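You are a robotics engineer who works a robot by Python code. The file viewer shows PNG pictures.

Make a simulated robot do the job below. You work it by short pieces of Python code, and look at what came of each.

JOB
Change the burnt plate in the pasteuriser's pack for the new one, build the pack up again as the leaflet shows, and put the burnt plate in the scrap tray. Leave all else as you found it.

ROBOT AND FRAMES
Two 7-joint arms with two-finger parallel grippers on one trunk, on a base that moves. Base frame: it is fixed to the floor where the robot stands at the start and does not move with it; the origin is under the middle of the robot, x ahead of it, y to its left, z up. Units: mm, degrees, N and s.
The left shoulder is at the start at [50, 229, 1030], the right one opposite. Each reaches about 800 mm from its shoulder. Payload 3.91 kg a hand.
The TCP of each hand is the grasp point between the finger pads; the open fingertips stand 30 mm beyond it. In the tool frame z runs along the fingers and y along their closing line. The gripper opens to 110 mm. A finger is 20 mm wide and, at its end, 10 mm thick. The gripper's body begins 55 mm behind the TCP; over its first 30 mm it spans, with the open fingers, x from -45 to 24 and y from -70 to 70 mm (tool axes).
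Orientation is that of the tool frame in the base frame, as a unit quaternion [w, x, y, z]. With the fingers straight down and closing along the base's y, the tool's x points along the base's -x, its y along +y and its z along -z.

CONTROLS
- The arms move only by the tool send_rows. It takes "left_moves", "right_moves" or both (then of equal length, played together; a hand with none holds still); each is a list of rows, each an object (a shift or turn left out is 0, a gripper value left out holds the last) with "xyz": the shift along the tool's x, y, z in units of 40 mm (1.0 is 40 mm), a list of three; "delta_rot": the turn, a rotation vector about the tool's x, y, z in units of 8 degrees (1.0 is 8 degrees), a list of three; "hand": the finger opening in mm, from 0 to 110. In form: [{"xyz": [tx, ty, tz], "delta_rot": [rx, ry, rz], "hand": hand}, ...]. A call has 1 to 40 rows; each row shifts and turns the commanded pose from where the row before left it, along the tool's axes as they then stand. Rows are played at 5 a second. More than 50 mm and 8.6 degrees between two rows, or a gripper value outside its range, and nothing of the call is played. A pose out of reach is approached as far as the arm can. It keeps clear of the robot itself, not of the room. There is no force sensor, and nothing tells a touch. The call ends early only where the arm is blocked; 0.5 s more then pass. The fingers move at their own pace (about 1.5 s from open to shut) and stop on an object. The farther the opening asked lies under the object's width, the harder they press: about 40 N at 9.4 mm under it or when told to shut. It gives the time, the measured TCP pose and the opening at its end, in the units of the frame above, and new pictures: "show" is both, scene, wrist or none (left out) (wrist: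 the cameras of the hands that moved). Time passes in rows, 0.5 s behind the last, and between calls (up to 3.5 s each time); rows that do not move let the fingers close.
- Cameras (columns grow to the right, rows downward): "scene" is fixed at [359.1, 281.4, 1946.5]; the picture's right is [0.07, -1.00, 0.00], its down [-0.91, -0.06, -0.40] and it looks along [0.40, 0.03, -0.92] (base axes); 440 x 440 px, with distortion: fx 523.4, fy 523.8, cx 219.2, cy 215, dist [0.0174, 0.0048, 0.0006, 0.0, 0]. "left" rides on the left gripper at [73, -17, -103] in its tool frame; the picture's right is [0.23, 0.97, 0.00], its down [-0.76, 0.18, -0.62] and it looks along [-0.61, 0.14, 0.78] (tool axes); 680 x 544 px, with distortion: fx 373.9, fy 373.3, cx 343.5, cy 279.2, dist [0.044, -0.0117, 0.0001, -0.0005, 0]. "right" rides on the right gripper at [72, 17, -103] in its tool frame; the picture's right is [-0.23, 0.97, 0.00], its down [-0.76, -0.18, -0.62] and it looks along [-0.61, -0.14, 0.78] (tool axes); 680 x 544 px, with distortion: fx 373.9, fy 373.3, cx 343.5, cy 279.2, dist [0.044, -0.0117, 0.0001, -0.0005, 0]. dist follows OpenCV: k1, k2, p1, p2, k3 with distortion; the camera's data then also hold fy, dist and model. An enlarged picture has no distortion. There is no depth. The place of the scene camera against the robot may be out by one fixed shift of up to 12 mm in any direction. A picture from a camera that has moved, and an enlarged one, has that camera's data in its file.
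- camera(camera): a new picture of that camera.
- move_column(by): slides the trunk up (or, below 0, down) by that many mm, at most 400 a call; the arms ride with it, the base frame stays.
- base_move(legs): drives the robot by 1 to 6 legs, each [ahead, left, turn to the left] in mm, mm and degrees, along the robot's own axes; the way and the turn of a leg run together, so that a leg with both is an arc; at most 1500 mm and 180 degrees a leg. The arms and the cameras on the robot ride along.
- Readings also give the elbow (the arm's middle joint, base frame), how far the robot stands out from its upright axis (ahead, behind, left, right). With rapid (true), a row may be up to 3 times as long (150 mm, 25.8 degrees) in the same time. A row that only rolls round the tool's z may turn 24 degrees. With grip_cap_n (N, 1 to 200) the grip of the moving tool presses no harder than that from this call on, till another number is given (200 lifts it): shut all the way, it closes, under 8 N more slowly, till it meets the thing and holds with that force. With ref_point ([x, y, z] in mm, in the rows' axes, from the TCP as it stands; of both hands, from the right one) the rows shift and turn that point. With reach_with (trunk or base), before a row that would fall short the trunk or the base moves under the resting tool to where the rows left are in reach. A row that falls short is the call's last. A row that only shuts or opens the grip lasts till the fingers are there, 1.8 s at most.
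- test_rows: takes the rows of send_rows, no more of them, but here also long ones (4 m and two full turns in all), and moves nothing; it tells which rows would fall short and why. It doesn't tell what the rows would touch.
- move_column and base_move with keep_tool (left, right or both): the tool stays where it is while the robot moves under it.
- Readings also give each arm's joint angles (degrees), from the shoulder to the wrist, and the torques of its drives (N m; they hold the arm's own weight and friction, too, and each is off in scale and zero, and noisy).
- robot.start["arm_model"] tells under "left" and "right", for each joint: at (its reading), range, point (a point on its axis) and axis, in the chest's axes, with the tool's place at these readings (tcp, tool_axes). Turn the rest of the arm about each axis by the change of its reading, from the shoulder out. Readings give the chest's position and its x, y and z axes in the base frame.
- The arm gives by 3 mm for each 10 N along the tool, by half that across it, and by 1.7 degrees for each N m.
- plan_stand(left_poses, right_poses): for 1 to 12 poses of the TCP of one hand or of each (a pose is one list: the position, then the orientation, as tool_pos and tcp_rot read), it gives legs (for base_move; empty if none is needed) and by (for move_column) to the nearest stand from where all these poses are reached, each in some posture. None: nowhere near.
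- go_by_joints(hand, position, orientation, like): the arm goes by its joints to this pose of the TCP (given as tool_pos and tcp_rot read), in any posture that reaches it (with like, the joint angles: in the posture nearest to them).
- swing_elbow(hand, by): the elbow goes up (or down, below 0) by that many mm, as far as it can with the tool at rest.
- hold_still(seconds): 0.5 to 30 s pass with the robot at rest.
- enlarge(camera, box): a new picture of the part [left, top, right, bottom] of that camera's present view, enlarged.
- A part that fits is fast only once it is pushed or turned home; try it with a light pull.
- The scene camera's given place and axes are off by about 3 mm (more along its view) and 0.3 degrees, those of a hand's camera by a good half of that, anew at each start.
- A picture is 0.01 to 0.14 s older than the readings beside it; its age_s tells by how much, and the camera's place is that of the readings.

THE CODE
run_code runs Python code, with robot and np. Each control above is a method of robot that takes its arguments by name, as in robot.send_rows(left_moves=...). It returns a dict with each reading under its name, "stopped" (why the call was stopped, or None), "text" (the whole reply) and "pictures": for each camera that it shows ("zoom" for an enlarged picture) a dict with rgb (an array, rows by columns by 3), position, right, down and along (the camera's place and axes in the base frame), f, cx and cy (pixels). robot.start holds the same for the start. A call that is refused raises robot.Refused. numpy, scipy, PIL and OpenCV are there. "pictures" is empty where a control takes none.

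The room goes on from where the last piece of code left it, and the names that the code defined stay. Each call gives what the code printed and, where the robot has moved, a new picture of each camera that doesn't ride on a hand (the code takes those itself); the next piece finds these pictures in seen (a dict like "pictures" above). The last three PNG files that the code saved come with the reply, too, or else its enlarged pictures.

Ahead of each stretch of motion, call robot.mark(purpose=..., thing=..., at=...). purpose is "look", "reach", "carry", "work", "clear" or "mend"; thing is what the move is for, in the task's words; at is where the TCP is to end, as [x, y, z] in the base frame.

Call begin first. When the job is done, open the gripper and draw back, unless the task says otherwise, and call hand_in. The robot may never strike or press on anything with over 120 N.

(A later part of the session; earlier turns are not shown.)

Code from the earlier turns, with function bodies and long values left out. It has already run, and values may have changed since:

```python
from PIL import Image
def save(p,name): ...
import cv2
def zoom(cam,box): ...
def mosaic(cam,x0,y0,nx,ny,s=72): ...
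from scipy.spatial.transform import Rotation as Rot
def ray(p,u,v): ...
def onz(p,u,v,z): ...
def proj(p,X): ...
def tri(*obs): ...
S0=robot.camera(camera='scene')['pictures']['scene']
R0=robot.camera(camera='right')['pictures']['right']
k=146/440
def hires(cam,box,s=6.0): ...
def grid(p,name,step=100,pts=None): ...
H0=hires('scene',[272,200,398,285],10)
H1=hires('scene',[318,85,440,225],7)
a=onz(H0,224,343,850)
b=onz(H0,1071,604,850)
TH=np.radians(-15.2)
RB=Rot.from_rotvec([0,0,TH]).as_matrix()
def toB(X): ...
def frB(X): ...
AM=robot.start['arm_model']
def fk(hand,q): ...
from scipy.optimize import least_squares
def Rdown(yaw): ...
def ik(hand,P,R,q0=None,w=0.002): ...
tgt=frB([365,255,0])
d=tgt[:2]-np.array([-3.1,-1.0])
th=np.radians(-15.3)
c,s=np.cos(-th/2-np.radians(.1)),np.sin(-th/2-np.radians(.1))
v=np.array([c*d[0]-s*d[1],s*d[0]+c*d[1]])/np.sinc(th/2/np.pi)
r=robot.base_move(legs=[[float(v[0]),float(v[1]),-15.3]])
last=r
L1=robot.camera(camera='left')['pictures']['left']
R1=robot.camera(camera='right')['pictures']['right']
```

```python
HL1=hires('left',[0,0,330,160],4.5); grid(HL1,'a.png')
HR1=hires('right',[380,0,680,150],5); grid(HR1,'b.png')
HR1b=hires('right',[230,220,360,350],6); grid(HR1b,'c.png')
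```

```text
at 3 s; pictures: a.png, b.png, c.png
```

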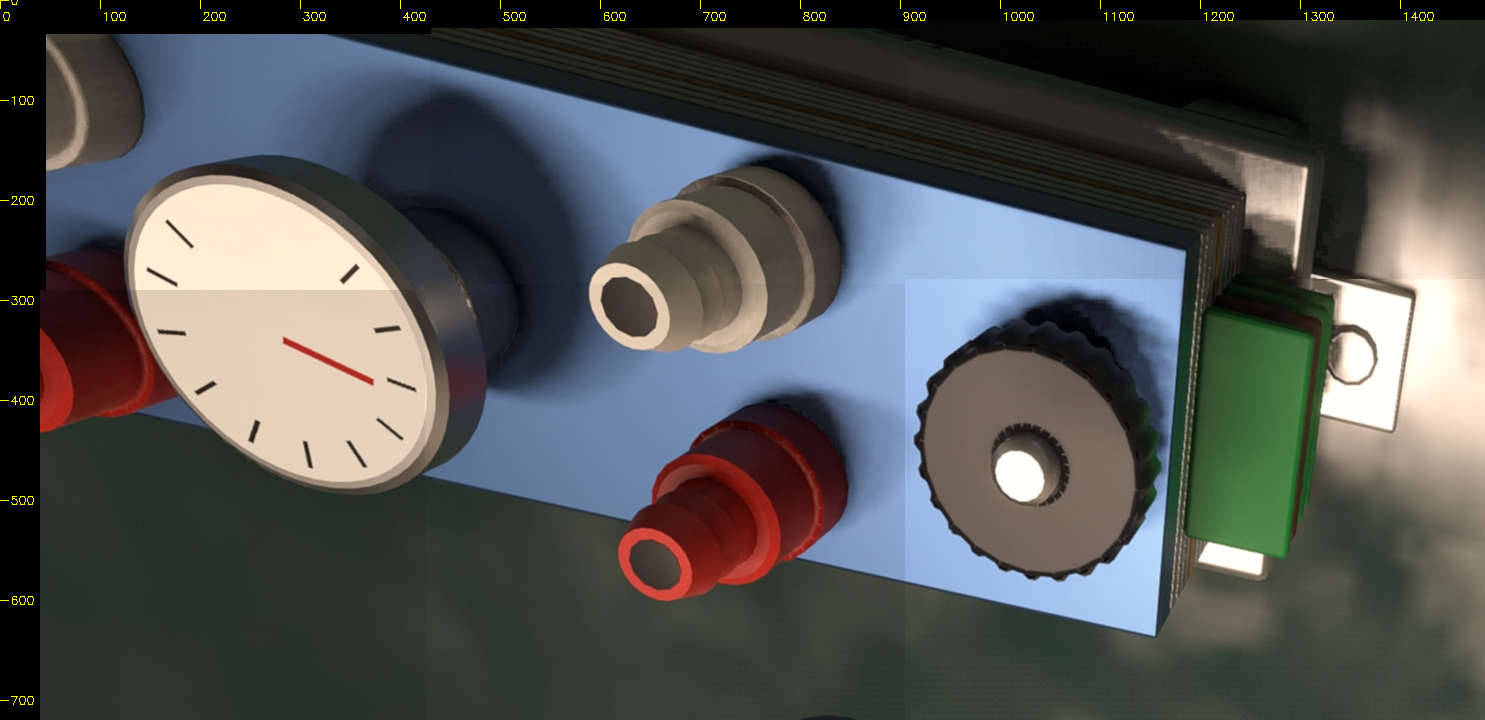

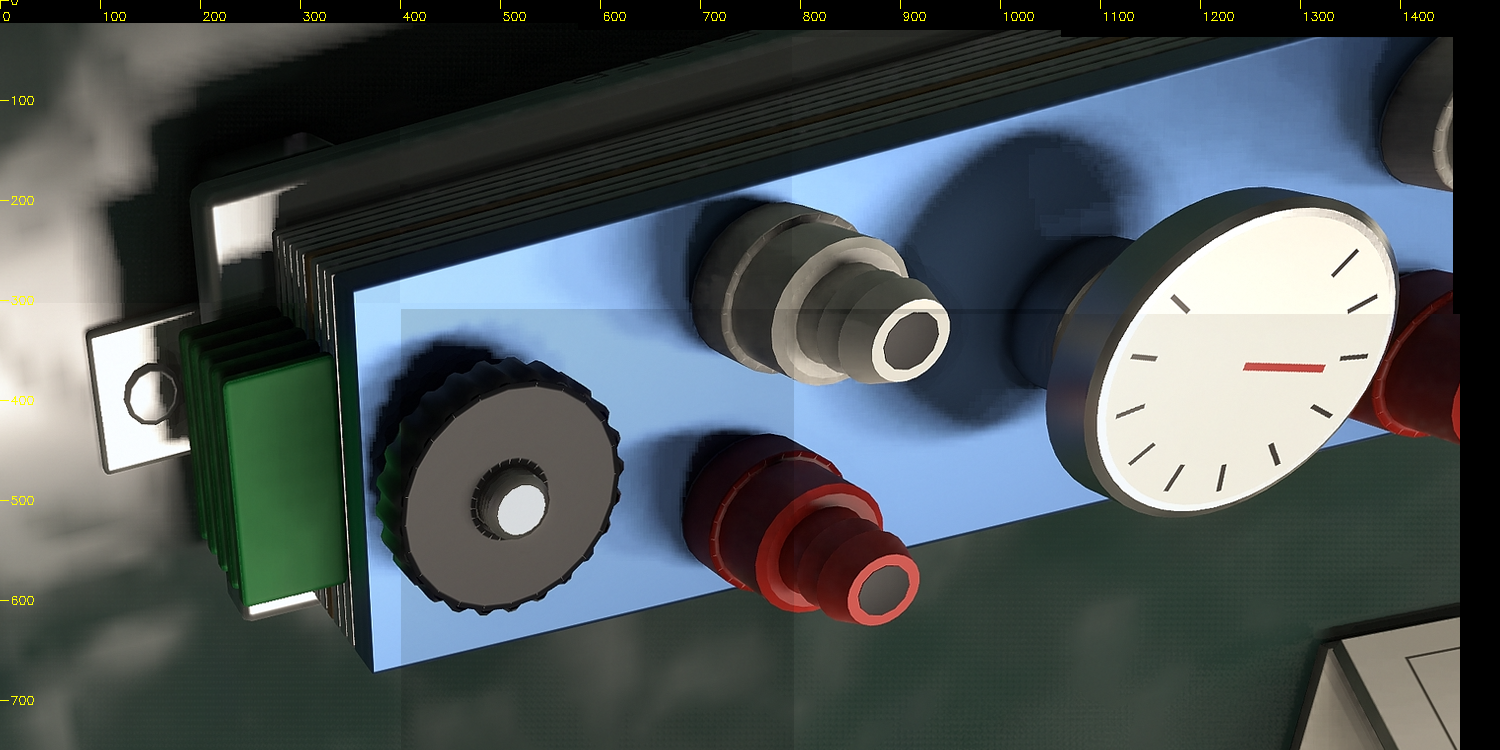

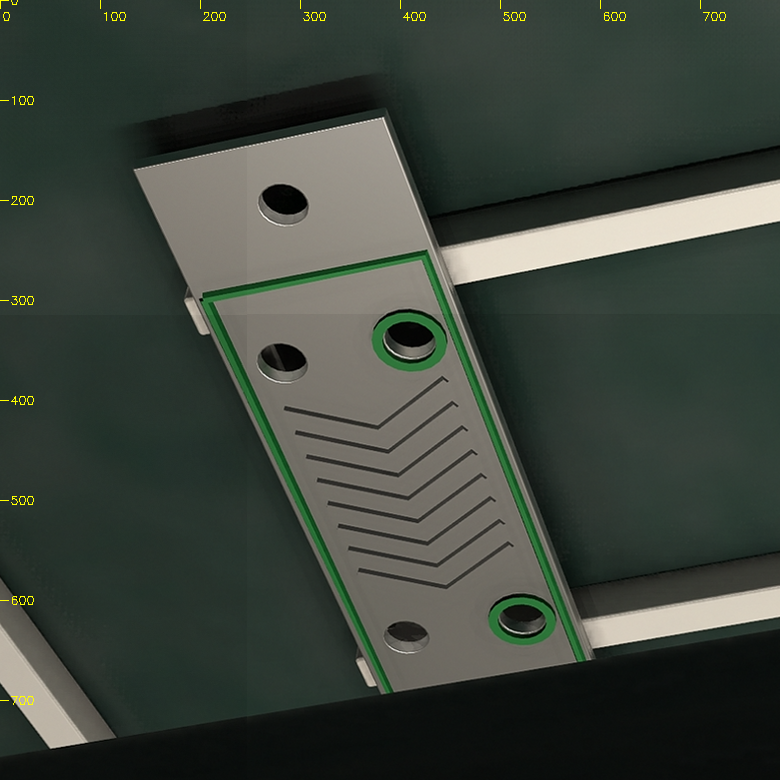

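```python
def T(nm,*o):
    X,e=tri(*o); print(nm,toB(X),e); return toB(X)
T('gauge LR',(HL1,283,340),(HR1,1244,367))
T('gauge LS',(HL1,283,340),(H0,708,306))
T('gauge RS',(HR1,1244,367),(H0,708,306))
T('gauge tip LR',(HL1,373,382),(HR1,1325,368))
T('rodL',(HL1,1020,476),(H0,337,218))
T('rodR',(HR1,521,510),(H0,1059,440))
T('nutL',(HL1,1030,463),(H0,331,228))
T('nutR',(HR1,511,498),(H0,1046,450))
T('cov NL',(HL1,1186,250),(H0,224,343))
T('cov FL',(HL1,1155,635),(H0,288,142))
T('cov NR',(HR1,354,292),(H0,1071,604))
T('cov FR',(HR1,374,671),(H0,1118,397))
T('nipWL',(HL1,629,305),(H0,507,293))
T('nipRL',(HL1,655,563),(H0,539,179))
T('nipWR',(HR1,911,340),(H0,893,412))
T('nipRR',(HR1,883,589),(H0,922,297))
T('footL',(HL1,1413,294),(H0,81,402))
T('footR',(HR1,88,334),(H0,1084,714))
T('baseL',(HL1,1308,167),(H0,146,446))
T('baseR',(HR1,212,207),(H0,1034,722))
T('plateL',(HL1,1246,194),(H0,196,431))
T('plateR',(HR1,273,232),(H0,1003,684))
T('tabL',(HL1,1313,334),(H0,160,312))
T('tabR',(HR1,225,382),(H0,1135,605))
```

```text
gauge LR [754.82 253.14 909.23] [1.08, 1.08]
gauge LS [756.36 250.11 903.44] [1.44, 1.44]
gauge RS [752.23 251.48 911.01] [0.84, 0.84]
gauge tip LR [757.15 262.47 909.35] [1.11, 1.11]
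rodL [760.64 330.01 878.88] [0.69, 0.69]
rodR [752.41 172.09 898.29] [0.94, 0.94]
nutL [759.79 330.45 874.8 ] [0.76, 0.76]
nutR [752.79 172.9  890.78] [1.05, 1.05]
cov NL [733.18 345.75 855.16] [0.15, 0.15]
cov FL [791.77 344.49 842.91] [0.69, 0.69]
cov NR [727.31 157.45 873.81] [1.01, 1.01]
cov FR [777.33 157.56 874.73] [1.0, 1.0]
nipWL [743.09 291.92 906.94] [0.93, 0.93]
nipRL [771.7  292.11 907.23] [1.48, 1.48]
nipWR [738.4  209.89 917.51] [0.84, 0.84]
nipRR [765.89 209.78 917.82] [0.91, 0.91]
footL [747.68 373.59 758.73] [1.11, 1.11]
footR [741.43 130.7  779.59] [0.86, 0.86]
baseL [726.92 355.27 796.63] [0.48, 0.48]
baseR [721.6  148.53 816.17] [1.25, 1.25]
plateL [732.75 345.68 799.95] [0.93, 0.93]
plateR [726.98 157.27 818.5 ] [0.97, 0.97]
tabL [743.85 362.1  835.31] [1.02, 1.02]
tabR [736.92 141.69 861.02] [0.92, 0.92]
at 3 s; pictures: none, as the robot has not moved
```

```python
PAR0=dict(n0=757,u0=252,yaw=0,zc=864,hl=95,hw=26,rs=80,zr=888,zn=882,ng=0,zg=908,nu=42,nn=14,zp=912,fl=122,fw=12,zf=768,bl=105,bw=31,zb=805,pl=95,pw=26,tl=112,tw=14,ztR=852,ztL=847)
def feat(P,nm):
    sgn=lambda c:1 if c in 'LF' else -1
    k=nm.split('_')[0]; s=nm.split('_')[1] if '_' in nm else ''
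    if k=='gauge': l=[0,0,P['zg']]
    elif k=='rod': l=[0,sgn(s)*P['rs'],P['zr']]
    elif k=='nut': l=[0,sgn(s)*P['rs'],P['zn']]
    elif k=='cov': l=[sgn(s[0])*P['hw'],sgn(s[1])*P['hl'],P['zc']]
    elif k=='nip': l=[sgn(s[0])*P['nn'],sgn(s[1])*P['nu'],P['zp']]
    elif k=='foot': l=[sgn(s[0])*P['fw'],sgn(s[1])*P['fl'],P['zf']]
    elif k=='base': l=[sgn(s[0])*P['bw'],sgn(s[1])*P['bl'],P['zb']]
    elif k=='plate': l=[sgn(s[0])*P['pw'],sgn(s[1])*P['pl'],P['zb']]
    elif k=='tab': l=[sgn(s[0])*P['tw'],sgn(s[1])*P['tl'],P['zt'+s[1]]]
    else: return frB([P[nm+'.n'],P[nm+'.u'],P[nm+'.z']])
    c,s_=np.cos(np.radians(P['yaw'])),np.sin(np.radians(P['yaw']))
    return frB([P['n0']+c*l[0]-s_*l[1],P['u0']+s_*l[0]+c*l[1],l[2]])
def corr(p,c):
    A=np.array([p['right'],p['down'],p['along']],float).T
    U,_,V=np.linalg.svd(A);A=U@V
    A2=A@Rot.from_rotvec(np.radians(c[3:6])).as_matrix()
    q=dict(p);q['position']=np.array(p['position'])+A@c[:3];q['right'],q['down'],q['along']=A2.T
    return q
OBS={}
OBS['H0']=('scene',H0,dict(gauge=(708,306),rod_L=(337,218),rod_R=(1059,440),nut_L=(331,228),nut_R=(1046,450),cov_NL=(224,343),cov_FL=(288,142),cov_NR=(1071,604),cov_FR=(1118,397),nip_NL=(507,293),nip_FL=(539,179),nip_NR=(893,412),nip_FR=(922,297),foot_NL=(81,402),foot_FL=(108,315),foot_NR=(1084,714),base_NL=(146,446),base_NR=(1034,722),plate_NL=(196,431),plate_NR=(1003,684),tab_NL=(160,312),tab_FL=(198,192),tab_NR=(1135,605),tab_FR=(1162,480)))
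OBS['HL1']=('left',HL1,dict(gauge=(283,340),rod_L=(1020,476),nut_L=(1030,463),cov_NL=(1186,250),cov_FL=(1155,635),nip_NL=(629,305),nip_FL=(655,563),foot_NL=(1413,294),foot_FL=(1393,430),base_NL=(1308,167),plate_NL=(1246,194),tab_NL=(1313,334),tab_FL=(1285,556)))
OBS['HR1']=('right',HR1,dict(gauge=(1244,367),rod_R=(521,510),nut_R=(511,498),cov_NR=(354,292),cov_FR=(374,671),nip_NR=(911,340),nip_FR=(883,589),foot_NR=(88,334),foot_FR=(106,472),base_NR=(212,207),plate_NR=(273,232),tab_NR=(225,382),tab_FR=(245,604)))
CAM={'scene':np.zeros(6),'left':np.zeros(6),'right':np.zeros(6)}
SIG={'scene':np.array([6,6,7,.3,.3,.3]),'left':np.array([1.2,1.2,1.8,.17,.17,.17]),'right':np.array([1.2,1.2,1.8,.17,.17,.17])}
PSIG=np.array([.3,.3,.3,.06,.06,.06])
PAR=dict(PAR0); PC={}
def BA(verbose=True):
    global PAR
    keys=list(PAR); cams=list(CAM); pics=[k for k in OBS if OBS[k][0]!='scene']
    x0=np.r_[[PAR[k] for k in keys],np.concatenate([CAM[c] for c in cams]),np.zeros(6*len(pics))]
    nk=len(keys)
    def un(x):
        return dict(zip(keys,x[:nk])),{c:x[nk+6*i:nk+6*i+6] for i,c in enumerate(cams)},{k:x[nk+18+6*i:nk+24+6*i] for i,k in enumerate(pics)}
    def f(x,show=False):
        P,C,D=un(x); res=[]
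        for k,(c,p,o) in OBS.items():
            q=corr(p,C[c]+D.get(k,0))
            X=np.array([feat(P,n) for n in o]); uv=np.array(list(o.values()),float)
            e=proj(q,X)-uv
            if show: print(k,{n:tuple(np.round(ee,0).tolist()) for n,ee in zip(o,e) if np.linalg.norm(ee)>2.5},'rms',e.std().round(2))
            res.append(e.ravel()/1.5)
        for c in cams: res.append(C[c]/SIG[c])
        for k in pics: res.append(D[k]/PSIG)
        res.append((x[:nk]-x0[:nk])/100)
        return np.concatenate(res)
    s=least_squares(f,x0,loss='soft_l1',f_scale=2)
    P,C,D=un(s.x); PAR=P; CAM.update(C); PC.update(D)
    cov=np.linalg.inv(s.jac.T@s.jac); sd=np.sqrt(np.diag(cov))
    if verbose:
        f(s.x,True)
        print(', '.join(f'{k}={P[k]:.2f}±{sd[i]:.1f}' for i,k in enumerate(keys)))
        print(C)
BA()
```

```text
H0 {'nut_R': (5.0, -1.0), 'base_NL': (3.0, -3.0)} rms 1.37
HL1 {} rms 0.55
HR1 {} rms 0.64
n0=754.39±1.3, u0=253.73±1.0, yaw=0.08±0.1, zc=873.08±2.1, hl=94.61±0.5, hw=25.43±0.2, rs=79.85±0.4, zr=897.37±2.0, zn=891.47±2.0, ng=-0.00±100.0, zg=910.17±1.9, nu=41.84±0.2, nn=13.99±0.1, zp=916.49±1.9, fl=121.45±0.7, fw=11.62±0.1, zf=779.78±2.8, bl=103.63±0.6, bw=31.36±0.3, zb=816.78±2.5, pl=94.56±0.5, pw=25.47±0.3, tl=110.45±0.6, tw=15.63±0.1, ztR=859.60±2.2, ztL=854.69±2.3
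{'scene': array([-2.58, -0.9 , -2.13,  0.12,  0.02,  0.04]), 'left': array([-0.25, -0.88,  0.38,  0.11,  0.01,  0.01]), 'right': array([ 0.38,  0.71, -0.4 , -0.01,  0.06,  0.07])}
at 3 s; pictures: none, as the robot has not moved
```

```python
FR=hires('right',[470,145,670,305],6); grid(FR,'a.png')
FL=hires('right',[70,210,240,375],6); grid(FL,'b.png')
SH=hires('scene',[240,100,330,215],9); grid(SH,'c.png')
```

```text
at 3 s; pictures: a.png, b.png, c.png
```

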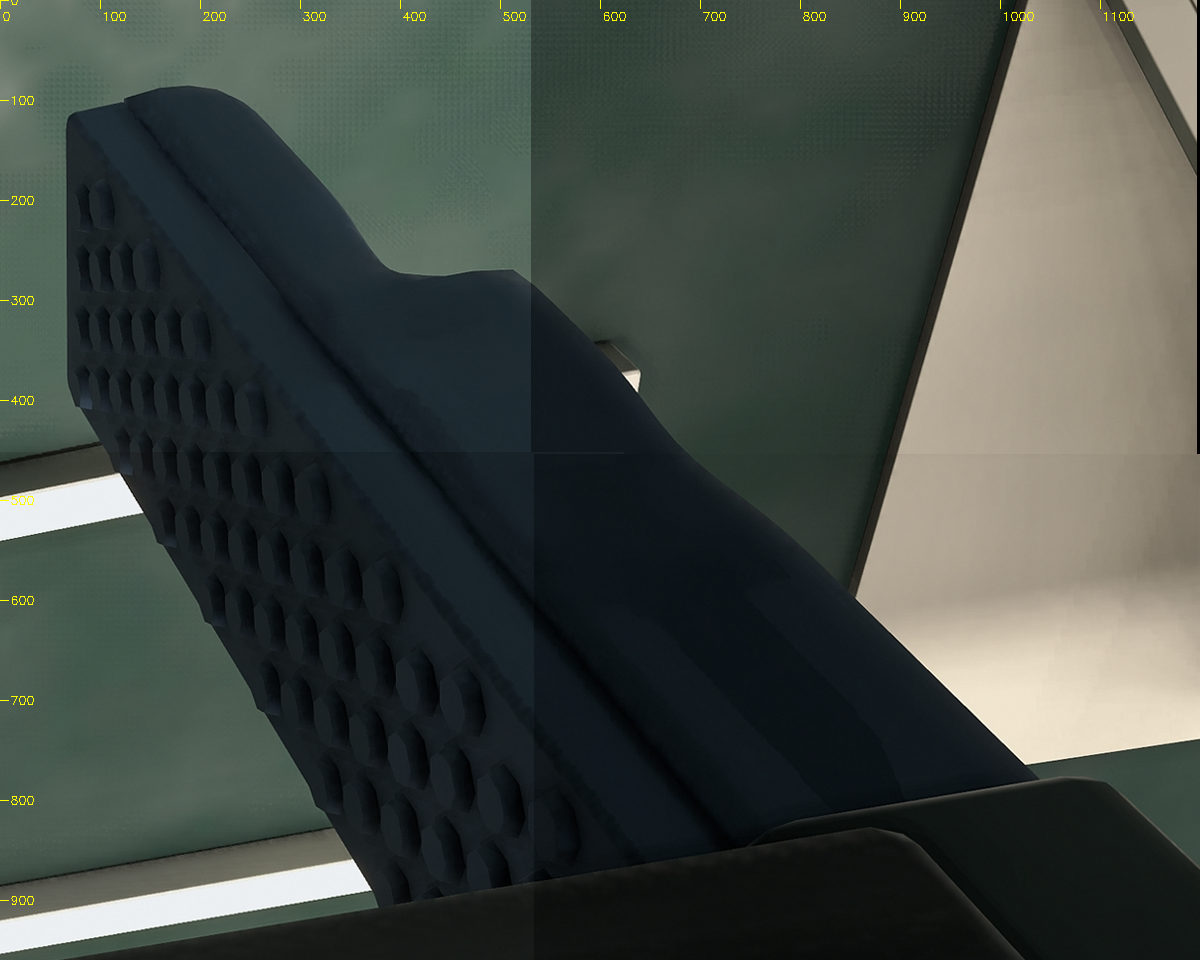

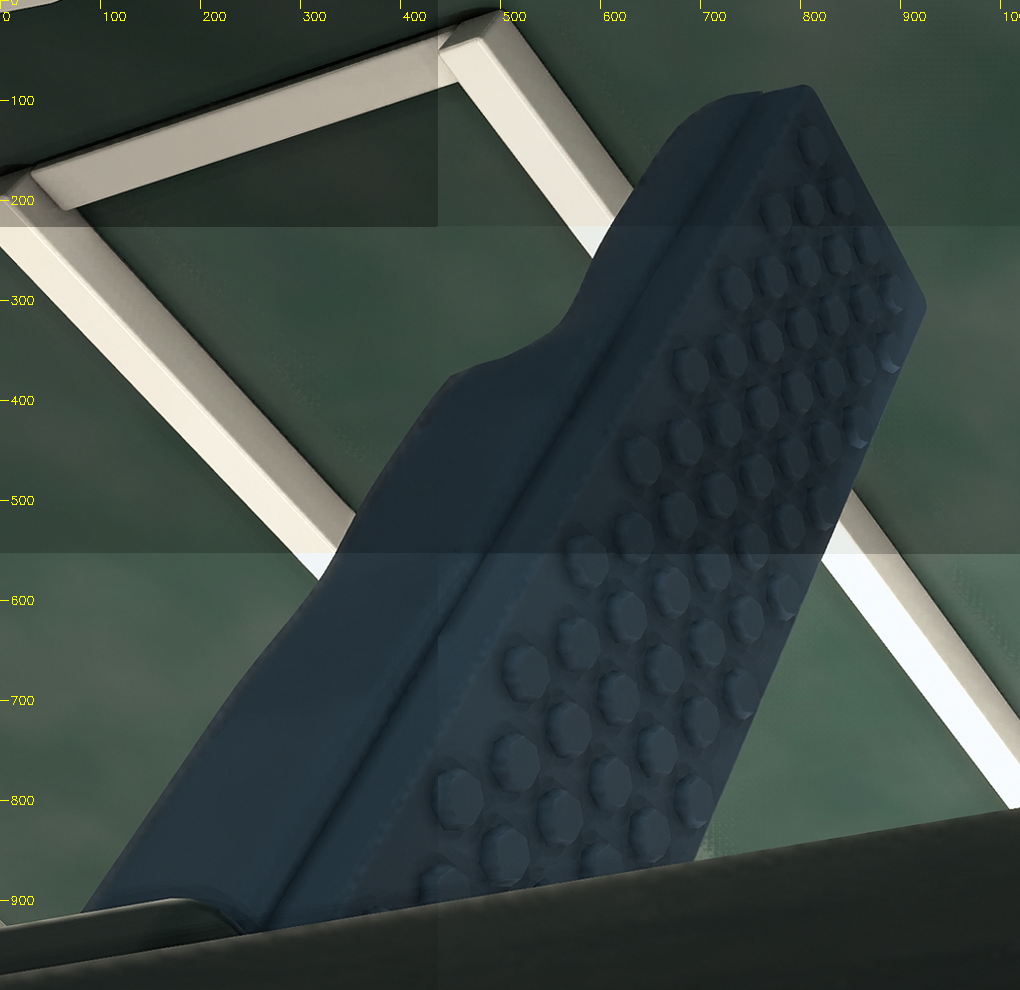

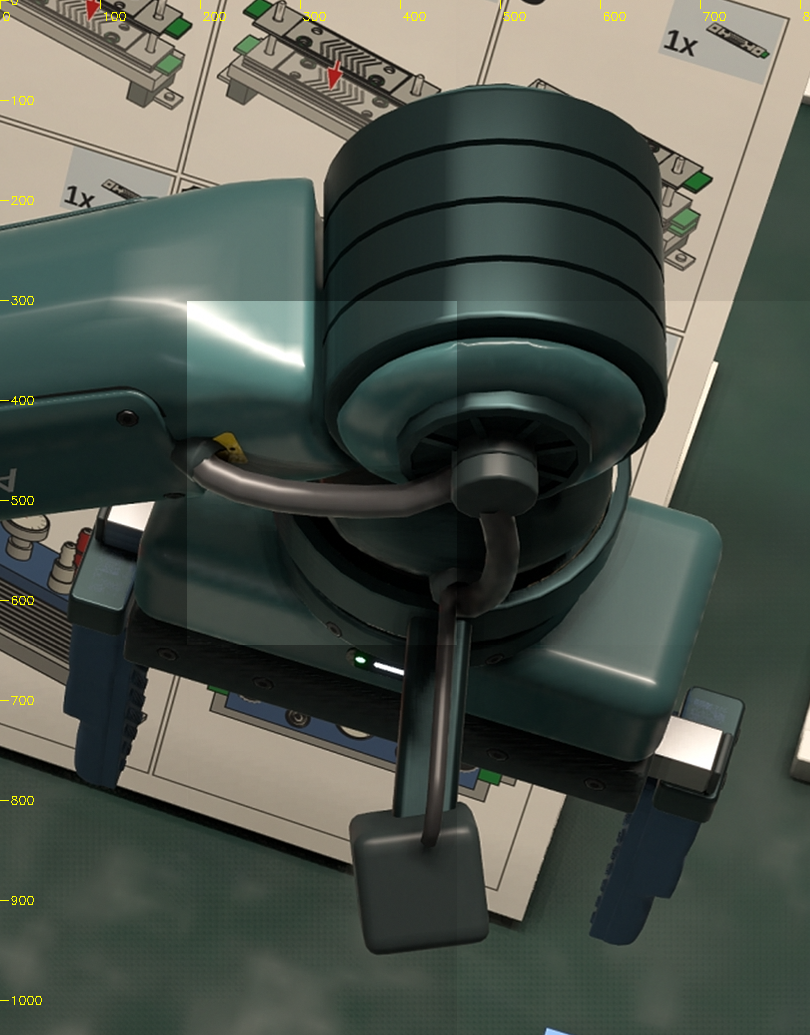

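```python
def q2R(q): return Rot.from_quat([q[1],q[2],q[3],q[0]]).as_matrix()
def pose(r,h): return np.array(r[h+'_tool_pos'],float),q2R(r[h+'_tcp_rot'])
def intool(p,u,v,P,R,ax,val):
    o,d=ray(p,u,v); o=R.T@(o-P); d=R.T@d
    return o+d*(val-o[ax])/d[ax]
P_,R_=pose(last,'right')
print(R_.T@(FR['position']-P_))
for uv in [(72,115),(125,99),(190,86),(245,102),(330,200),(390,270),(445,275),(513,270),(600,350),(680,450),(850,595),(1040,778),(640,860),(730,845)]:
    print(uv,intool(FR,*uv,P_,R_,0,10),intool(FR,*uv,P_,R_,0,7))
print(intool(FR,72,115,P_,R_,1,55),intool(FR,70,395,P_,R_,1,55))
for uv in [(808,86),(762,92),(710,103),(640,185),(560,325),(500,358),(452,377),(320,580),(85,910),(335,915)]:
    print(uv,intool(FL,*uv,P_,R_,0,10),intool(FL,*uv,P_,R_,0,7))
print(intool(FL,808,86,P_,R_,1,-55),intool(FL,927,308,P_,R_,1,-55))
```

```text
[  73.73   17.56 -102.5 ]
(72, 115) [10.   56.23 33.72] [ 7.   58.05 40.13]
(125, 99) [10.   59.64 34.4 ] [ 7.   61.62 40.84]
(190, 86) [10.   63.53 34.29] [ 7.   65.69 40.73]
(245, 102) [10.   65.54 30.5 ] [ 7.   67.8  36.76]
(330, 200) [10.   65.28 16.21] [ 7.   67.53 21.8 ]
(390, 270) [10.   65.09  7.37] [ 7.   67.33 12.55]
(445, 275) [10.   67.21  5.77] [ 7.   69.55 10.87]
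(513, 270) [10.   70.21  4.94] [ 7.   72.69 10.  ]
(600, 350) [10.   70.43 -4.01] [ 7.   72.92  0.62]
(680, 450) [ 10.    69.64 -13.38] [ 7.   72.09 -9.19]
(850, 595) [ 10.    70.43 -25.55] [  7.    72.92 -21.92]
(1040, 778) [ 10.    70.52 -37.75] [  7.    73.01 -34.7 ]
(640, 860) [ 10.    56.33 -38.64] [  7.    58.15 -35.64]
(730, 845) [ 10.    59.47 -38.62] [  7.    61.44 -35.61]
[12.02 55.   29.4 ] [-7.49 55.   29.68]
(808, 86) [ 10.   -55.68  32.25] [  7.   -59.12  38.59]
(762, 92) [ 10.   -59.3   32.82] [  7.   -62.92  39.19]
(710, 103) [ 10.   -63.22  32.81] [  7.   -67.02  39.18]
(640, 185) [ 10.   -64.74  22.86] [  7.   -68.61  28.76]
(560, 325) [ 10.   -63.99   7.01] [  7.   -67.83  12.16]
(500, 358) [ 10.   -66.92   4.57] [  7.   -70.9    9.61]
(452, 377) [ 10.   -69.61   3.48] [  7.   -73.71   8.47]
(320, 580) [ 10.   -69.21 -14.39] [  7.   -73.3  -10.24]
(85, 910) [ 10.   -69.91 -36.38] [  7.   -74.03 -33.27]
(335, 915) [ 10.   -55.69 -39.22] [  7.   -59.13 -36.24]
[ 10.59 -55.    31.  ] [ -8.73 -55.    31.29]
at 3 s; pictures: none, as the robot has not moved
```

```python
D0=np.diag([-1.,1,-1])
def RofB(yaw,tilt=(0,0,0)):
    return RB@Rot.from_rotvec(np.radians(tilt)).as_matrix()@Rot.from_euler('z',yaw,degrees=True).as_matrix()@D0
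def yawtilt(R,near=0):
    M=RB.T@R@D0; z=M[:,2]; ax=np.cross([0,0,1],z); s=np.linalg.norm(ax)
    t=ax/s*np.arctan2(s,z[2]) if s>1e-9 else np.zeros(3)
    M2=Rot.from_rotvec(-t).as_matrix()@M; y=np.degrees(np.arctan2(M2[1,0],M2[0,0]))
    return y+360*np.round((near-y)/360),np.degrees(t)
CMD={}
for h in ('left','right'):
    P_,R_=pose(last,h); y,t=yawtilt(R_); CMD[h]=dict(p=toB(P_),yaw=y,tilt=t,g=110.)
print(CMD)
def W(p=None,yaw=None,g=None,tilt=None,n=None,v=40,w=8.4,dp=None,ease=False): return dict(p=p,yaw=yaw,g=g,tilt=tilt,n=n,v=v,w=w,dp=dp,ease=ease)
def states(h,wps):
    c=dict(CMD[h]); out=[]
    for w in wps:
        e=dict(p=np.array(w['p'],float) if w['p'] is not None else c['p']+(np.array(w['dp'],float) if w['dp'] is not None else 0),
               yaw=c['yaw'] if w['yaw'] is None else w['yaw'], tilt=c['tilt'] if w['tilt'] is None else np.array(w['tilt'],float), g=c['g'] if w['g'] is None else w['g'])
        ang=np.hypot(e['yaw']-c['yaw'],np.linalg.norm(e['tilt']-c['tilt']))
        n=w['n'] or max(1,int(np.ceil(max(np.linalg.norm(e['p']-c['p'])/w['v'],ang/w['w'])-1e-9)))
        for i in range(1,n+1):
            s=i/n
            out.append(dict(p=c['p']+s*(e['p']-c['p']),yaw=c['yaw']+s*(e['yaw']-c['yaw']),tilt=c['tilt']+s*(e['tilt']-c['tilt']),g=e['g']))
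        c=e
    return out
def rows_of(c,sts):
    rows=[]
    for s in sts:
        R0_=RofB(c['yaw'],c['tilt']);R1_=RofB(s['yaw'],s['tilt'])
        xyz=R0_.T@frB(s['p']-c['p'])/40; dr=np.degrees(Rot.from_matrix(R0_.T@R1_).as_rotvec())/8
        xyz[np.abs(xyz)<1e-7]=0; dr[np.abs(dr)<1e-7]=0
        rows.append(dict(xyz=[float(x) for x in xyz],delta_rot=[float(x) for x in dr],hand=float(s['g']))); c=s
    return rows
def meas(h,r=None):
    r=r or last; P_,R_=pose(r,h); y,t=yawtilt(R_,CMD[h]['yaw']); return toB(P_),y,t
def report(h):
    p,y,t=meas(h); c=CMD[h]
    print(f"{h} t={last['time']} p={p} err={p-c['p']} yaw={y:.1f}({y-c['yaw']:+.1f}) tilt={t[:2]} g={last[h+'_grip_width']} q={last[h+'_joint angles']} tq={last[h+'_joint torques']}")
LOG=[]
def go(left=None,right=None,test=False,**kw):
    global last
    S={h:(w if w and 'ease' not in w[0] else states(h,w)) for h,w in (('left',left),('right',right)) if w}
    N=max(len(s) for s in S.values())
    for h in S: S[h]=S[h]+[S[h][-1]]*(N-len(S[h]))
    if test:
        r=robot.test_rows(**{h+'_moves':rows_of(CMD[h],S[h][:40]) for h in S}); print(N,'rows',r['text']); return r
    for i in range(0,N,40):
        r=robot.send_rows(**{h+'_moves':rows_of(CMD[h],S[h][i:i+40]) for h in S},**kw)
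        last=r; LOG.append(r)
        for h in S: CMD[h]=dict(S[h][i:i+40][-1])
        if r['stopped']:
            print('STOPPED',r['stopped']); print(r['text'])
            for h in S: report(h)
            raise RuntimeError('stopped')
    for h in S: report(h)
    return r
def mark(purpose,thing,pB): robot.mark(purpose=purpose,thing=thing,at=[round(float(x),1) for x in frB(pB)])
def cp(k):
    c,p,_=OBS[k]; return corr(p,CAM[c]+PC.get(k,0))
def circ(n,u,z,r,m=48): a=np.linspace(0,2*np.pi,m); return np.stack([n+r*np.cos(a),u+r*np.sin(a),np.full(m,z)],1)
def overlay(p,polys,name,crop=None):
    im=np.ascontiguousarray(np.asarray(p['rgb']).astype(np.uint8)).copy()
    for X in polys:
        uv=proj(p,frB(np.array(X,float))); cv2.polylines(im,[np.round(uv*16).astype(np.int32)],False,(255,0,255),1,cv2.LINE_AA,4)
    if crop: im=im[crop[1]:crop[3],crop[0]:crop[2]]
    Image.fromarray(im).save(name)
n0,u0=PAR['n0'],PAR['u0']
pl=[circ(n0,u0-80,891.5,15.5),circ(n0,u0-80,880,15.5),circ(n0,u0-80,897.4,3.0)]
for s in (1,-1):
    pl+=[circ(n0+14*s,u0-42,916.5,4.5),circ(n0+14*s,u0-42,910,6),circ(n0+14*s,u0-42,897,9),circ(n0+14*s,u0-42,883,9.5),circ(n0+14*s,u0-42,873,9.5)]
overlay(cp('HR1'),pl,'a.png',(300,150,1000,700))
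pl=[circ(n0,u0+80,891.5,15.5),circ(n0,u0+80,880,15.5),circ(n0,u0+80,897.4,3.0)]
for s in (1,-1):
    pl+=[circ(n0+14*s,u0+42,916.5,4.5),circ(n0+14*s,u0+42,910,6),circ(n0+14*s,u0+42,897,9),circ(n0+14*s,u0+42,883,9.5),circ(n0+14*s,u0+42,873,9.5)]
overlay(cp('H0'),pl,'b.png',(150,100,650,450))
```

```text
{'left': {'p': array([ 758.18,  403.71, 1023.3 ]), 'yaw': np.float64(-0.2013107899993047), 'tilt': array([0., 0., 0.]), 'g': 110.0}, 'right': {'p': array([ 746.32,   79.66, 1056.5 ]), 'yaw': np.float64(-0.5418409993800362), 'tilt': array([0., 0., 0.]), 'g': 110.0}}
at 3 s; pictures: a.png, b.png
```

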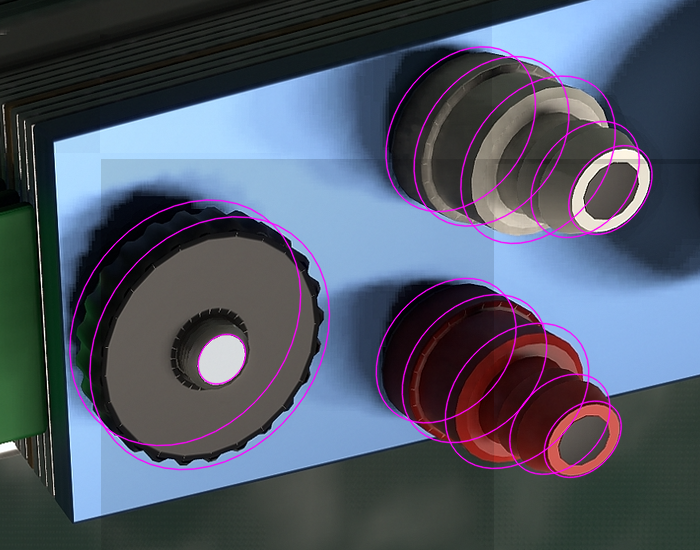

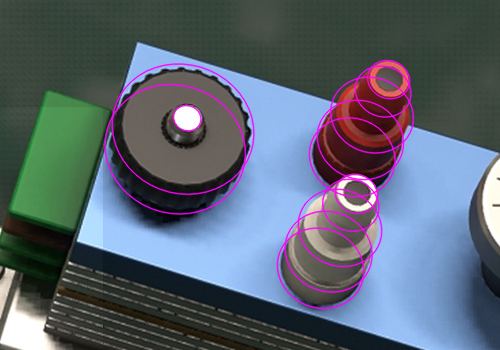

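```python
NL=toB(feat(PAR,'nut_L')); NR=toB(feat(PAR,'nut_R')); print(NL,NR)
wl=[W([NL[0],NL[1],956],yaw=-62,g=42)]
go(left=wl,test=True)
mark('reach','left nut',[NL[0],NL[1],912])
go(left=wl)
HL2=hires('left',[170,60,520,340],4); grid(HL2,'a.png')
```

```text
[754.29 333.58 891.47] [754.5  173.88 891.47]
8 rows every row is in reach
left t=4.9 p=[755.17 333.15 956.4 ] err=[ 0.88 -0.43  0.4 ] yaw=-62.5(-0.5) tilt=[0.15 0.06] g=42.3 q=[102.1, 30.2, -81.9, 109.3, -75.2, 99.9, -160.9] tq=[13.38, -0.04, 5.19, -1.4, -0.15, 0.04, -0.05]
at 5 s; pictures: scene, a.png
```

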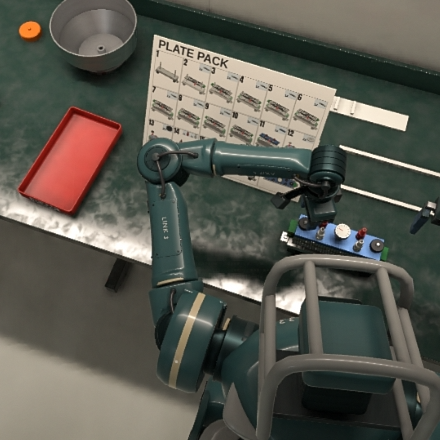

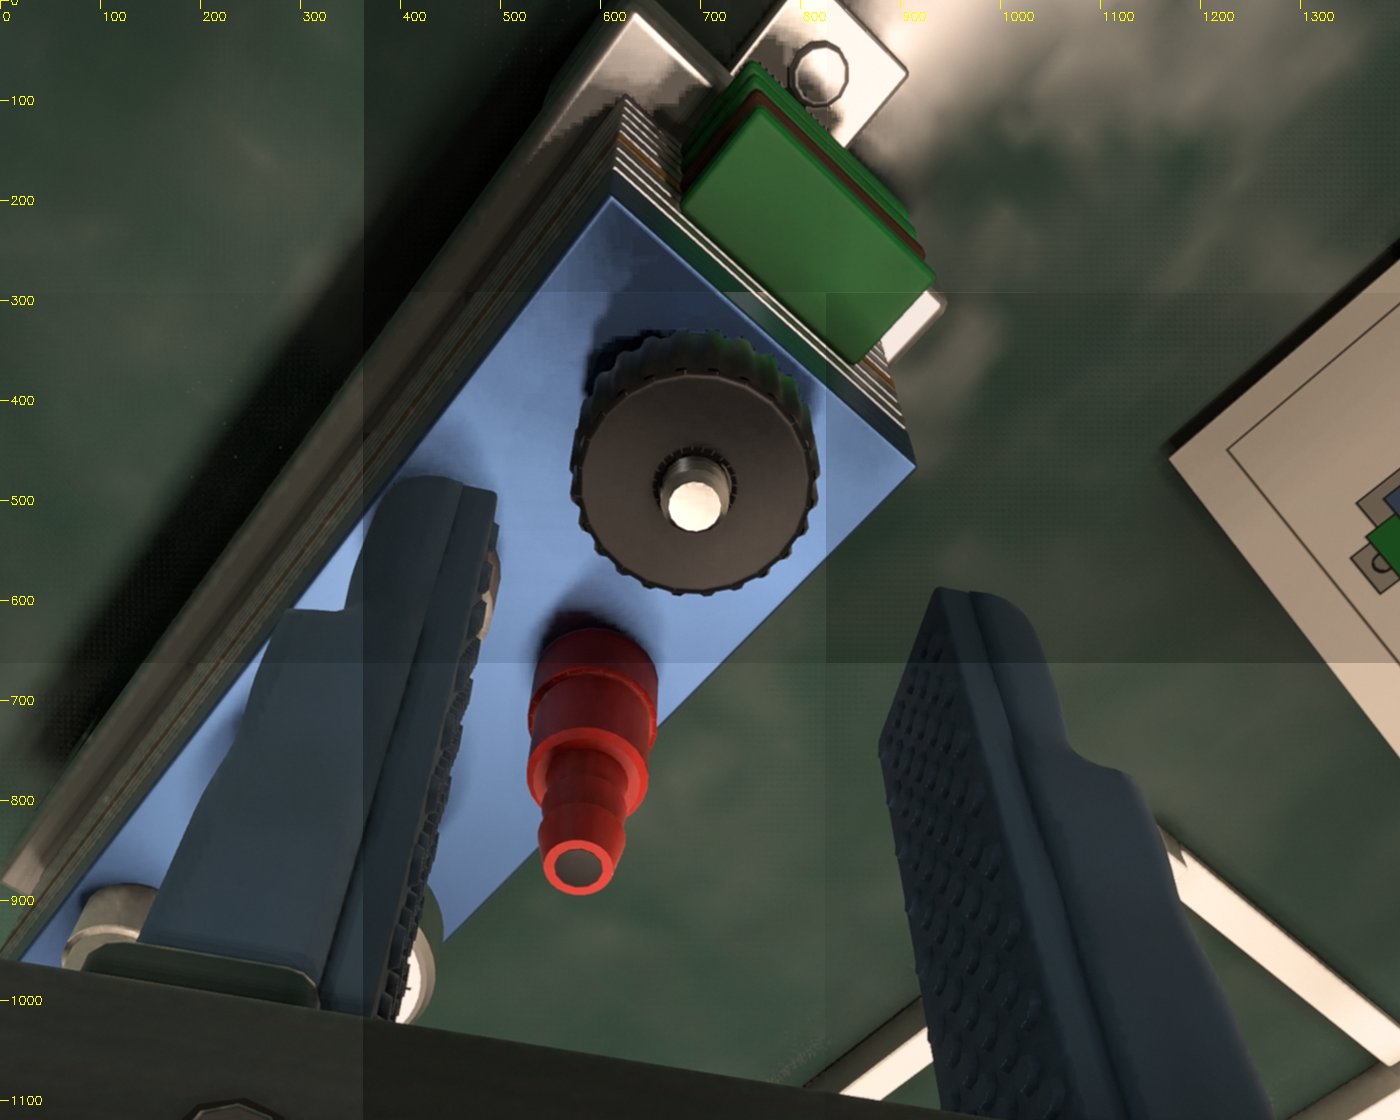

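```python
OBS['HL2']=('left',HL2,dict(rod_L=(694,506),nut_L=(695,483),cov_NL=(611,198),cov_FL=(915,466),nip_FL=(579,867),foot_FL=(908,73),base_NL=(636,12),plate_NL=(626,96),tab_NL=(760,109),tab_FL=(932,279)))
BA()
NL=toB(feat(PAR,'nut_L')); NR=toB(feat(PAR,'nut_R')); print(NL,NR)
q=cp('HL2')
pl=[circ(NL[0],NL[1],NL[2],14.7),circ(NL[0],NL[1],NL[2]-14,14.7),circ(NL[0],NL[1],PAR['zr'],3.0),circ(NL[0],NL[1],NL[2],4.)]
overlay(q,pl,'a.png',(450,150,950,650))
P_,R_=pose(last,'left')
print(intool(q,497,492,P_,R_,2,30),intool(q,938,587,P_,R_,2,30),intool(q,878,750,P_,R_,2,30), R_.T@(HL2['position']-P_))
```

```text
H0 {'nut_R': (5.0, -0.0), 'base_NL': (3.0, -3.0), 'plate_NR': (-2.0, 1.0)} rms 1.36
HL1 {} rms 0.72
HR1 {'nut_R': (-3.0, -0.0)} rms 0.72
HL2 {} rms 0.86
n0=754.32±0.6, u0=252.74±0.6, yaw=0.11±0.1, zc=872.09±1.7, hl=94.78±0.4, hw=25.47±0.1, rs=80.04±0.3, zr=896.35±1.6, zn=890.24±1.6, ng=-0.00±100.0, zg=909.38±1.6, nu=41.92±0.2, nn=14.04±0.1, zp=915.64±1.5, fl=121.74±0.5, fw=11.65±0.1, zf=778.28±2.2, bl=103.85±0.5, bw=31.43±0.2, zb=815.62±2.0, pl=94.70±0.4, pw=25.57±0.2, tl=110.67±0.5, tw=15.64±0.1, ztR=858.49±1.8, ztL=853.66±1.8
{'scene': array([-1.56, -0.93, -3.79,  0.08, -0.01,  0.01]), 'left': array([-0.77, -1.  , -0.07,  0.18,  0.02,  0.03]), 'right': array([-0.68,  0.65, -0.13, -0.  ,  0.03,  0.05])}
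[754.17 332.78 890.24] [754.48 172.7  890.24]
[ 10.5  -22.65  30.  ] [10.62 20.93 30.  ] [-9.02 21.02 30.  ] [  71.53  -17.24 -102.8 ]
at 5 s; pictures: a.png
```

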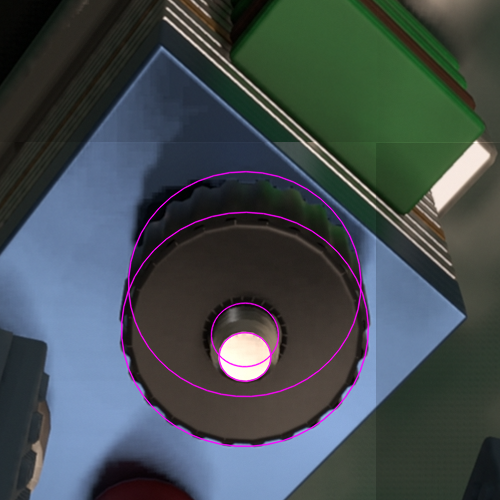

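```python
r=robot.camera(camera='left'); print(r['text'])
mark('reach','left nut',[NL[0],NL[1],911.5])
go(left=[W([NL[0]-0.3,NL[1]+0.2,920],g=40,v=25),W([NL[0]-0.3,NL[1]+0.2,911.3]),W(g=0)])
HL3=hires('left',[230,150,460,330],4); grid(HL3,'a.png')
mark('work','left nut',[NL[0],NL[1],911.5])
go(left=[W(yaw=-54,w=4)])
HL4=hires('left',[230,150,460,330],4); grid(HL4,'b.png')
```

```text
taken
left t=6.4 p=[754.42 332.85 910.4 ] err=[ 0.55 -0.13 -0.9 ] yaw=-61.7(+0.3) tilt=[0. 0.] g=28.8 q=[99.1, 31.1, -86.1, 112.1, -79.6, 95.0, -159.7] tq=[13.27, 0.08, 5.57, -0.37, 0.45, -0.11, -0.2]
left t=7.6 p=[754.52 332.87 910.4 ] err=[ 0.65 -0.11 -0.9 ] yaw=-54.0(-0.0) tilt=[-0.04 -0.11] g=28.6 q=[99.3, 31.1, -86.4, 112.1, -79.5, 94.8, -152.0] tq=[16.1, 0.63, 7.0, -0.94, -0.1, 0.25, 0.02]
at 8 s; pictures: scene, a.png, b.png
```

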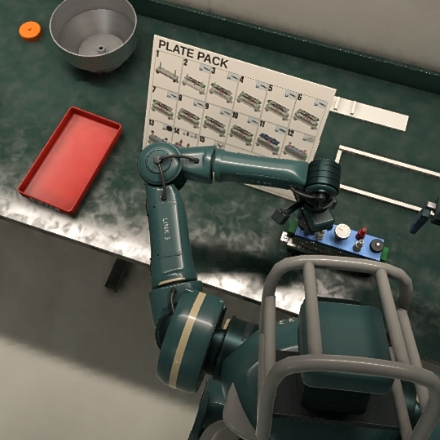

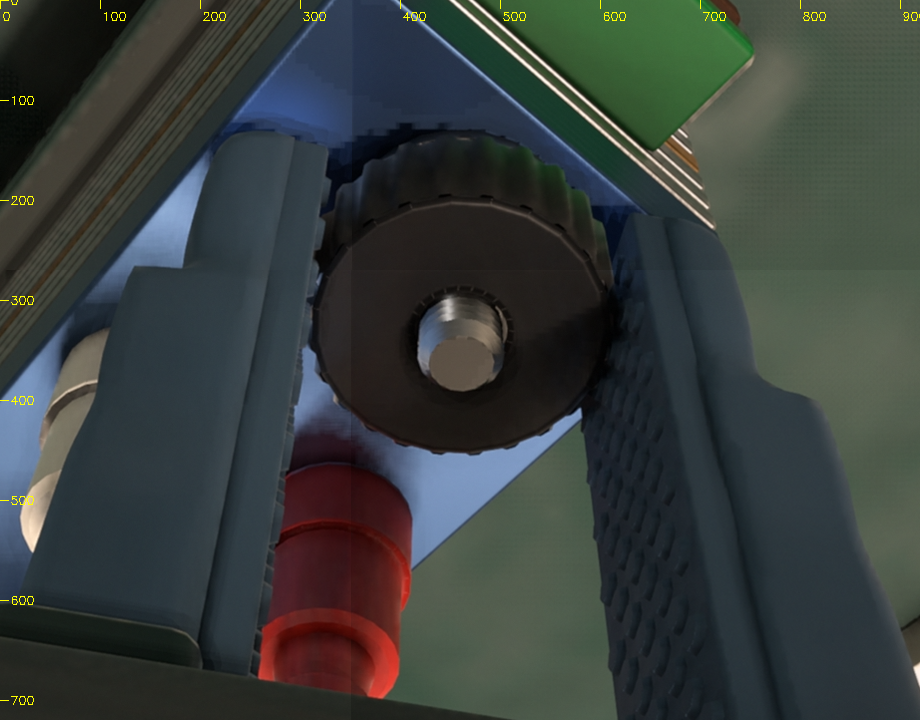

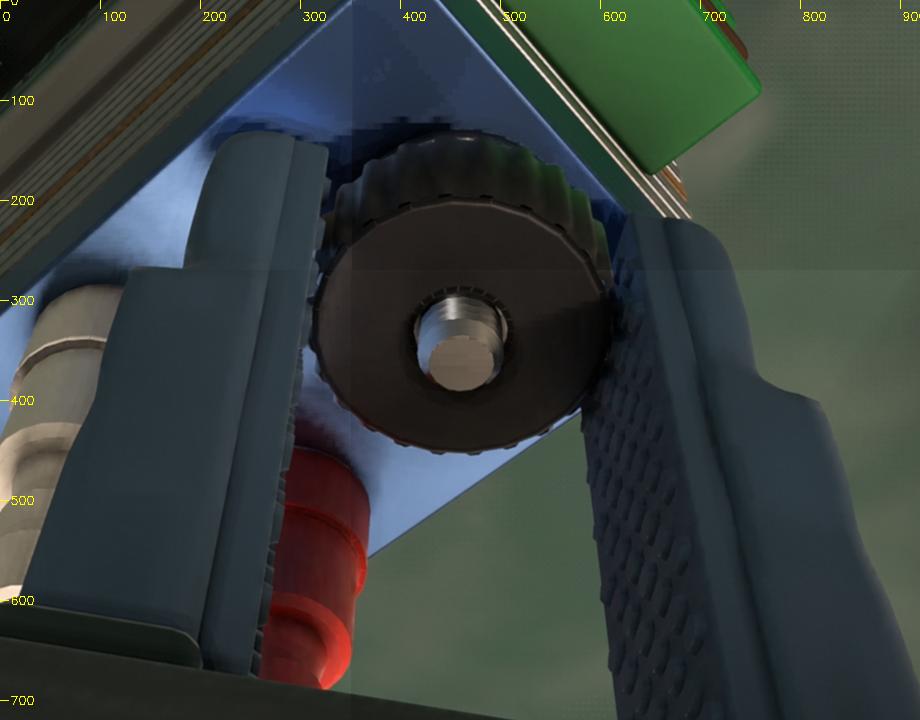

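```python
go(left=[W(yaw=106,w=20)])
HL5=hires('left',[230,150,460,330],4); grid(HL5,'b.png')
```

```text
left t=9.6 p=[752.34 335.18 911.8 ] err=[-1.53  2.2   0.5 ] yaw=106.0(+0.0) tilt=[0.06 0.1 ] g=28.6 q=[107.6, 31.2, -96.4, 112.3, -74.9, 87.0, 6.2] tq=[14.74, -0.77, 6.09, -1.87, -0.15, -0.44, 0.0]
at 10 s; pictures: scene, b.png
```

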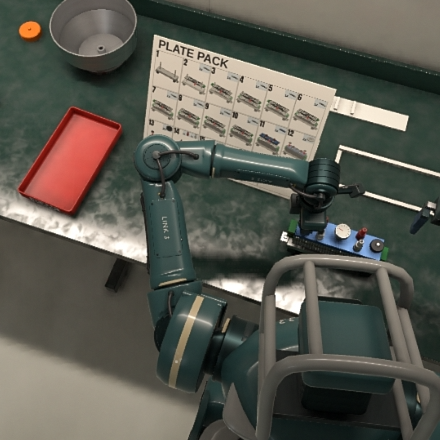

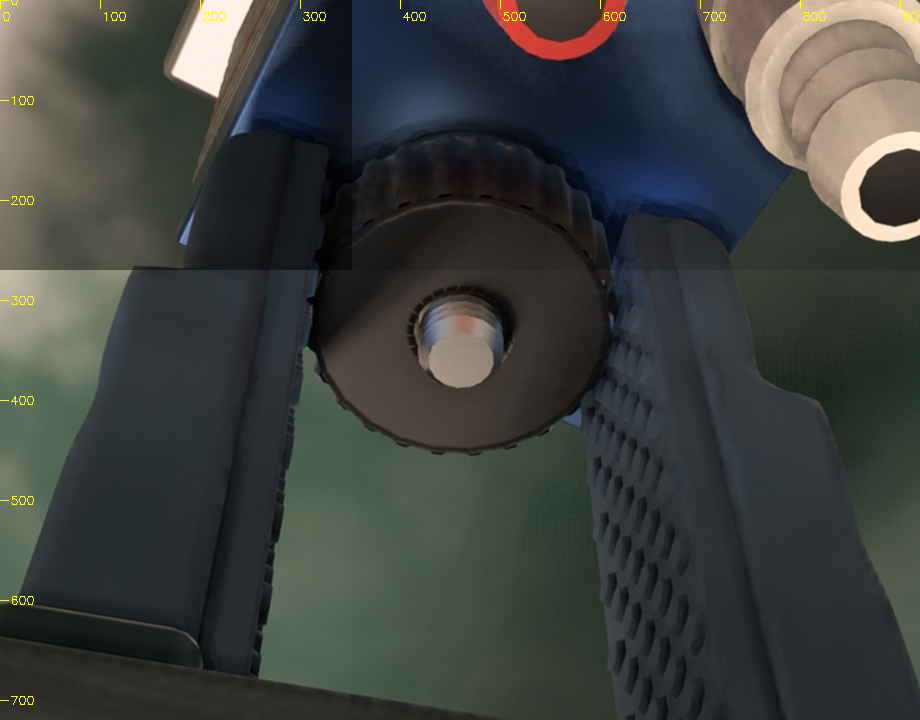

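```python
r=robot.camera(camera='left'); print({k:v for k,v in r.items() if k not in('pictures',)})
for k,HH,rr,nut,rod in (('HL3',HL3,LOG[-3],(461,327),(461,364)),('HL4',HL4,LOG[-2],(461,327),(461,363)),('HL5',HL5,LOG[-1],(461,327),(461,359))):
    q=corr(HH,CAM['left']); P_,R_=pose(rr,'left')
    print(k,R_.T@(HH['position']-P_),intool(q,*nut,P_,R_,2,20.5),toB(onz(q,*nut,890.3)),toB(onz(q,*rod,896.3)))
```

```text
{'stopped': None, 'text': 'taken', 'taken': ''}
HL3 [  71.7  -16.1 -102.5] [ 0.6   0.65 20.5 ] [754.55 333.86 890.3 ] [754.73 333.61 896.3 ]
HL4 [  72.99  -17.37 -103.74] [ 1.32 -0.87 20.5 ] [752.89 333.57 890.3 ] [753.05 333.41 896.3 ]
HL5 [  73.74  -19.81 -102.53] [ 2.6 -3.  20.5] [755.6  334.05 890.3 ] [755.74 333.89 896.3 ]
at 10 s; pictures: none, as the robot has not moved
```

```python
go(left=[W(dp=[0,0,1.0],yaw=114),W(yaw=258,w=24),W(dp=[0,0,1.0],yaw=266)])
HL6=hires('left',[290,195,400,280],6); grid(HL6,'b.png')
```

```text
left t=11.6 p=[754.06 333.06 911.8 ] err=[ 0.19  0.08 -1.5 ] yaw=265.9(-0.1) tilt=[-0.07 -0.09] g=28.6 q=[121.8, 28.0, -112.1, 112.4, -65.9, 74.9, 161.9] tq=[17.36, 0.87, 7.02, -3.96, -0.01, 0.18, -0.01]
at 12 s; pictures: scene, b.png
```

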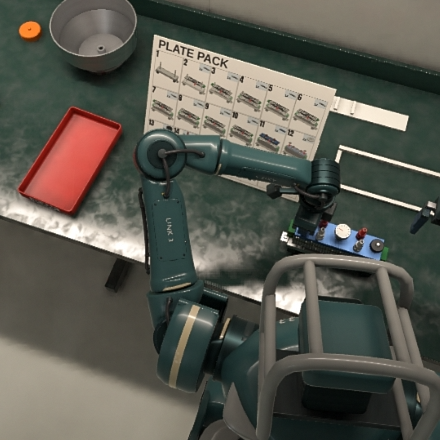

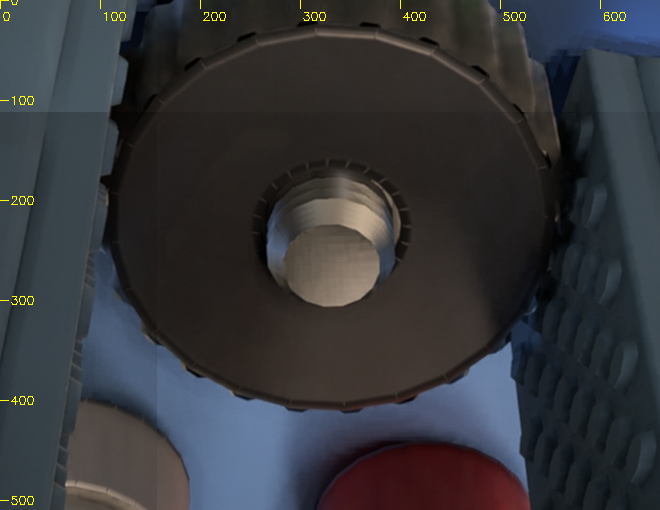

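```python
YR={'left':(-62,266),'right':(-264,64)}
def nutpic(h):
    box=[290,195,403,285] if h=='left' else [284,195,397,285]
    return zoom(h,box)
def stroke(h,c,zgrip,rise=1.25,pull=1.0,cw=False):
    a,b=YR[h]
    if cw: a,b=b,a
    s=np.sign(b-a)
    wp=[W(g=38),W([c[0],c[1],zgrip+18],yaw=b-s*8),W(yaw=a+s*8,w=24),W([c[0],c[1],zgrip],yaw=a),W(g=0),
        W(dp=[0,0,rise/2],yaw=a+s*8),W(yaw=b-s*8,w=24),W(dp=[0,0,rise/2+pull],yaw=b)]
    go(**{h:wp})
    return nutpic(h)
CL=np.array([753.9,333.2])
NP=[nutpic('left')]
NP.append(stroke('left',CL,912.3))
Image.fromarray(np.hstack([p['rgb'] for p in NP[-2:]]).astype(np.uint8)).save('a.png')
```

```text
left t=19.3 p=[754.42 332.85 914.6 ] err=[ 0.52 -0.35  0.05] yaw=266.2(+0.2) tilt=[-0.09  0.07] g=28.6 q=[116.7, 29.7, -105.8, 112.2, -69.2, 79.8, 164.1] tq=[15.14, -0.45, 6.09, -1.35, 0.41, -0.03, -0.04]
at 19 s; pictures: scene, a.png
```

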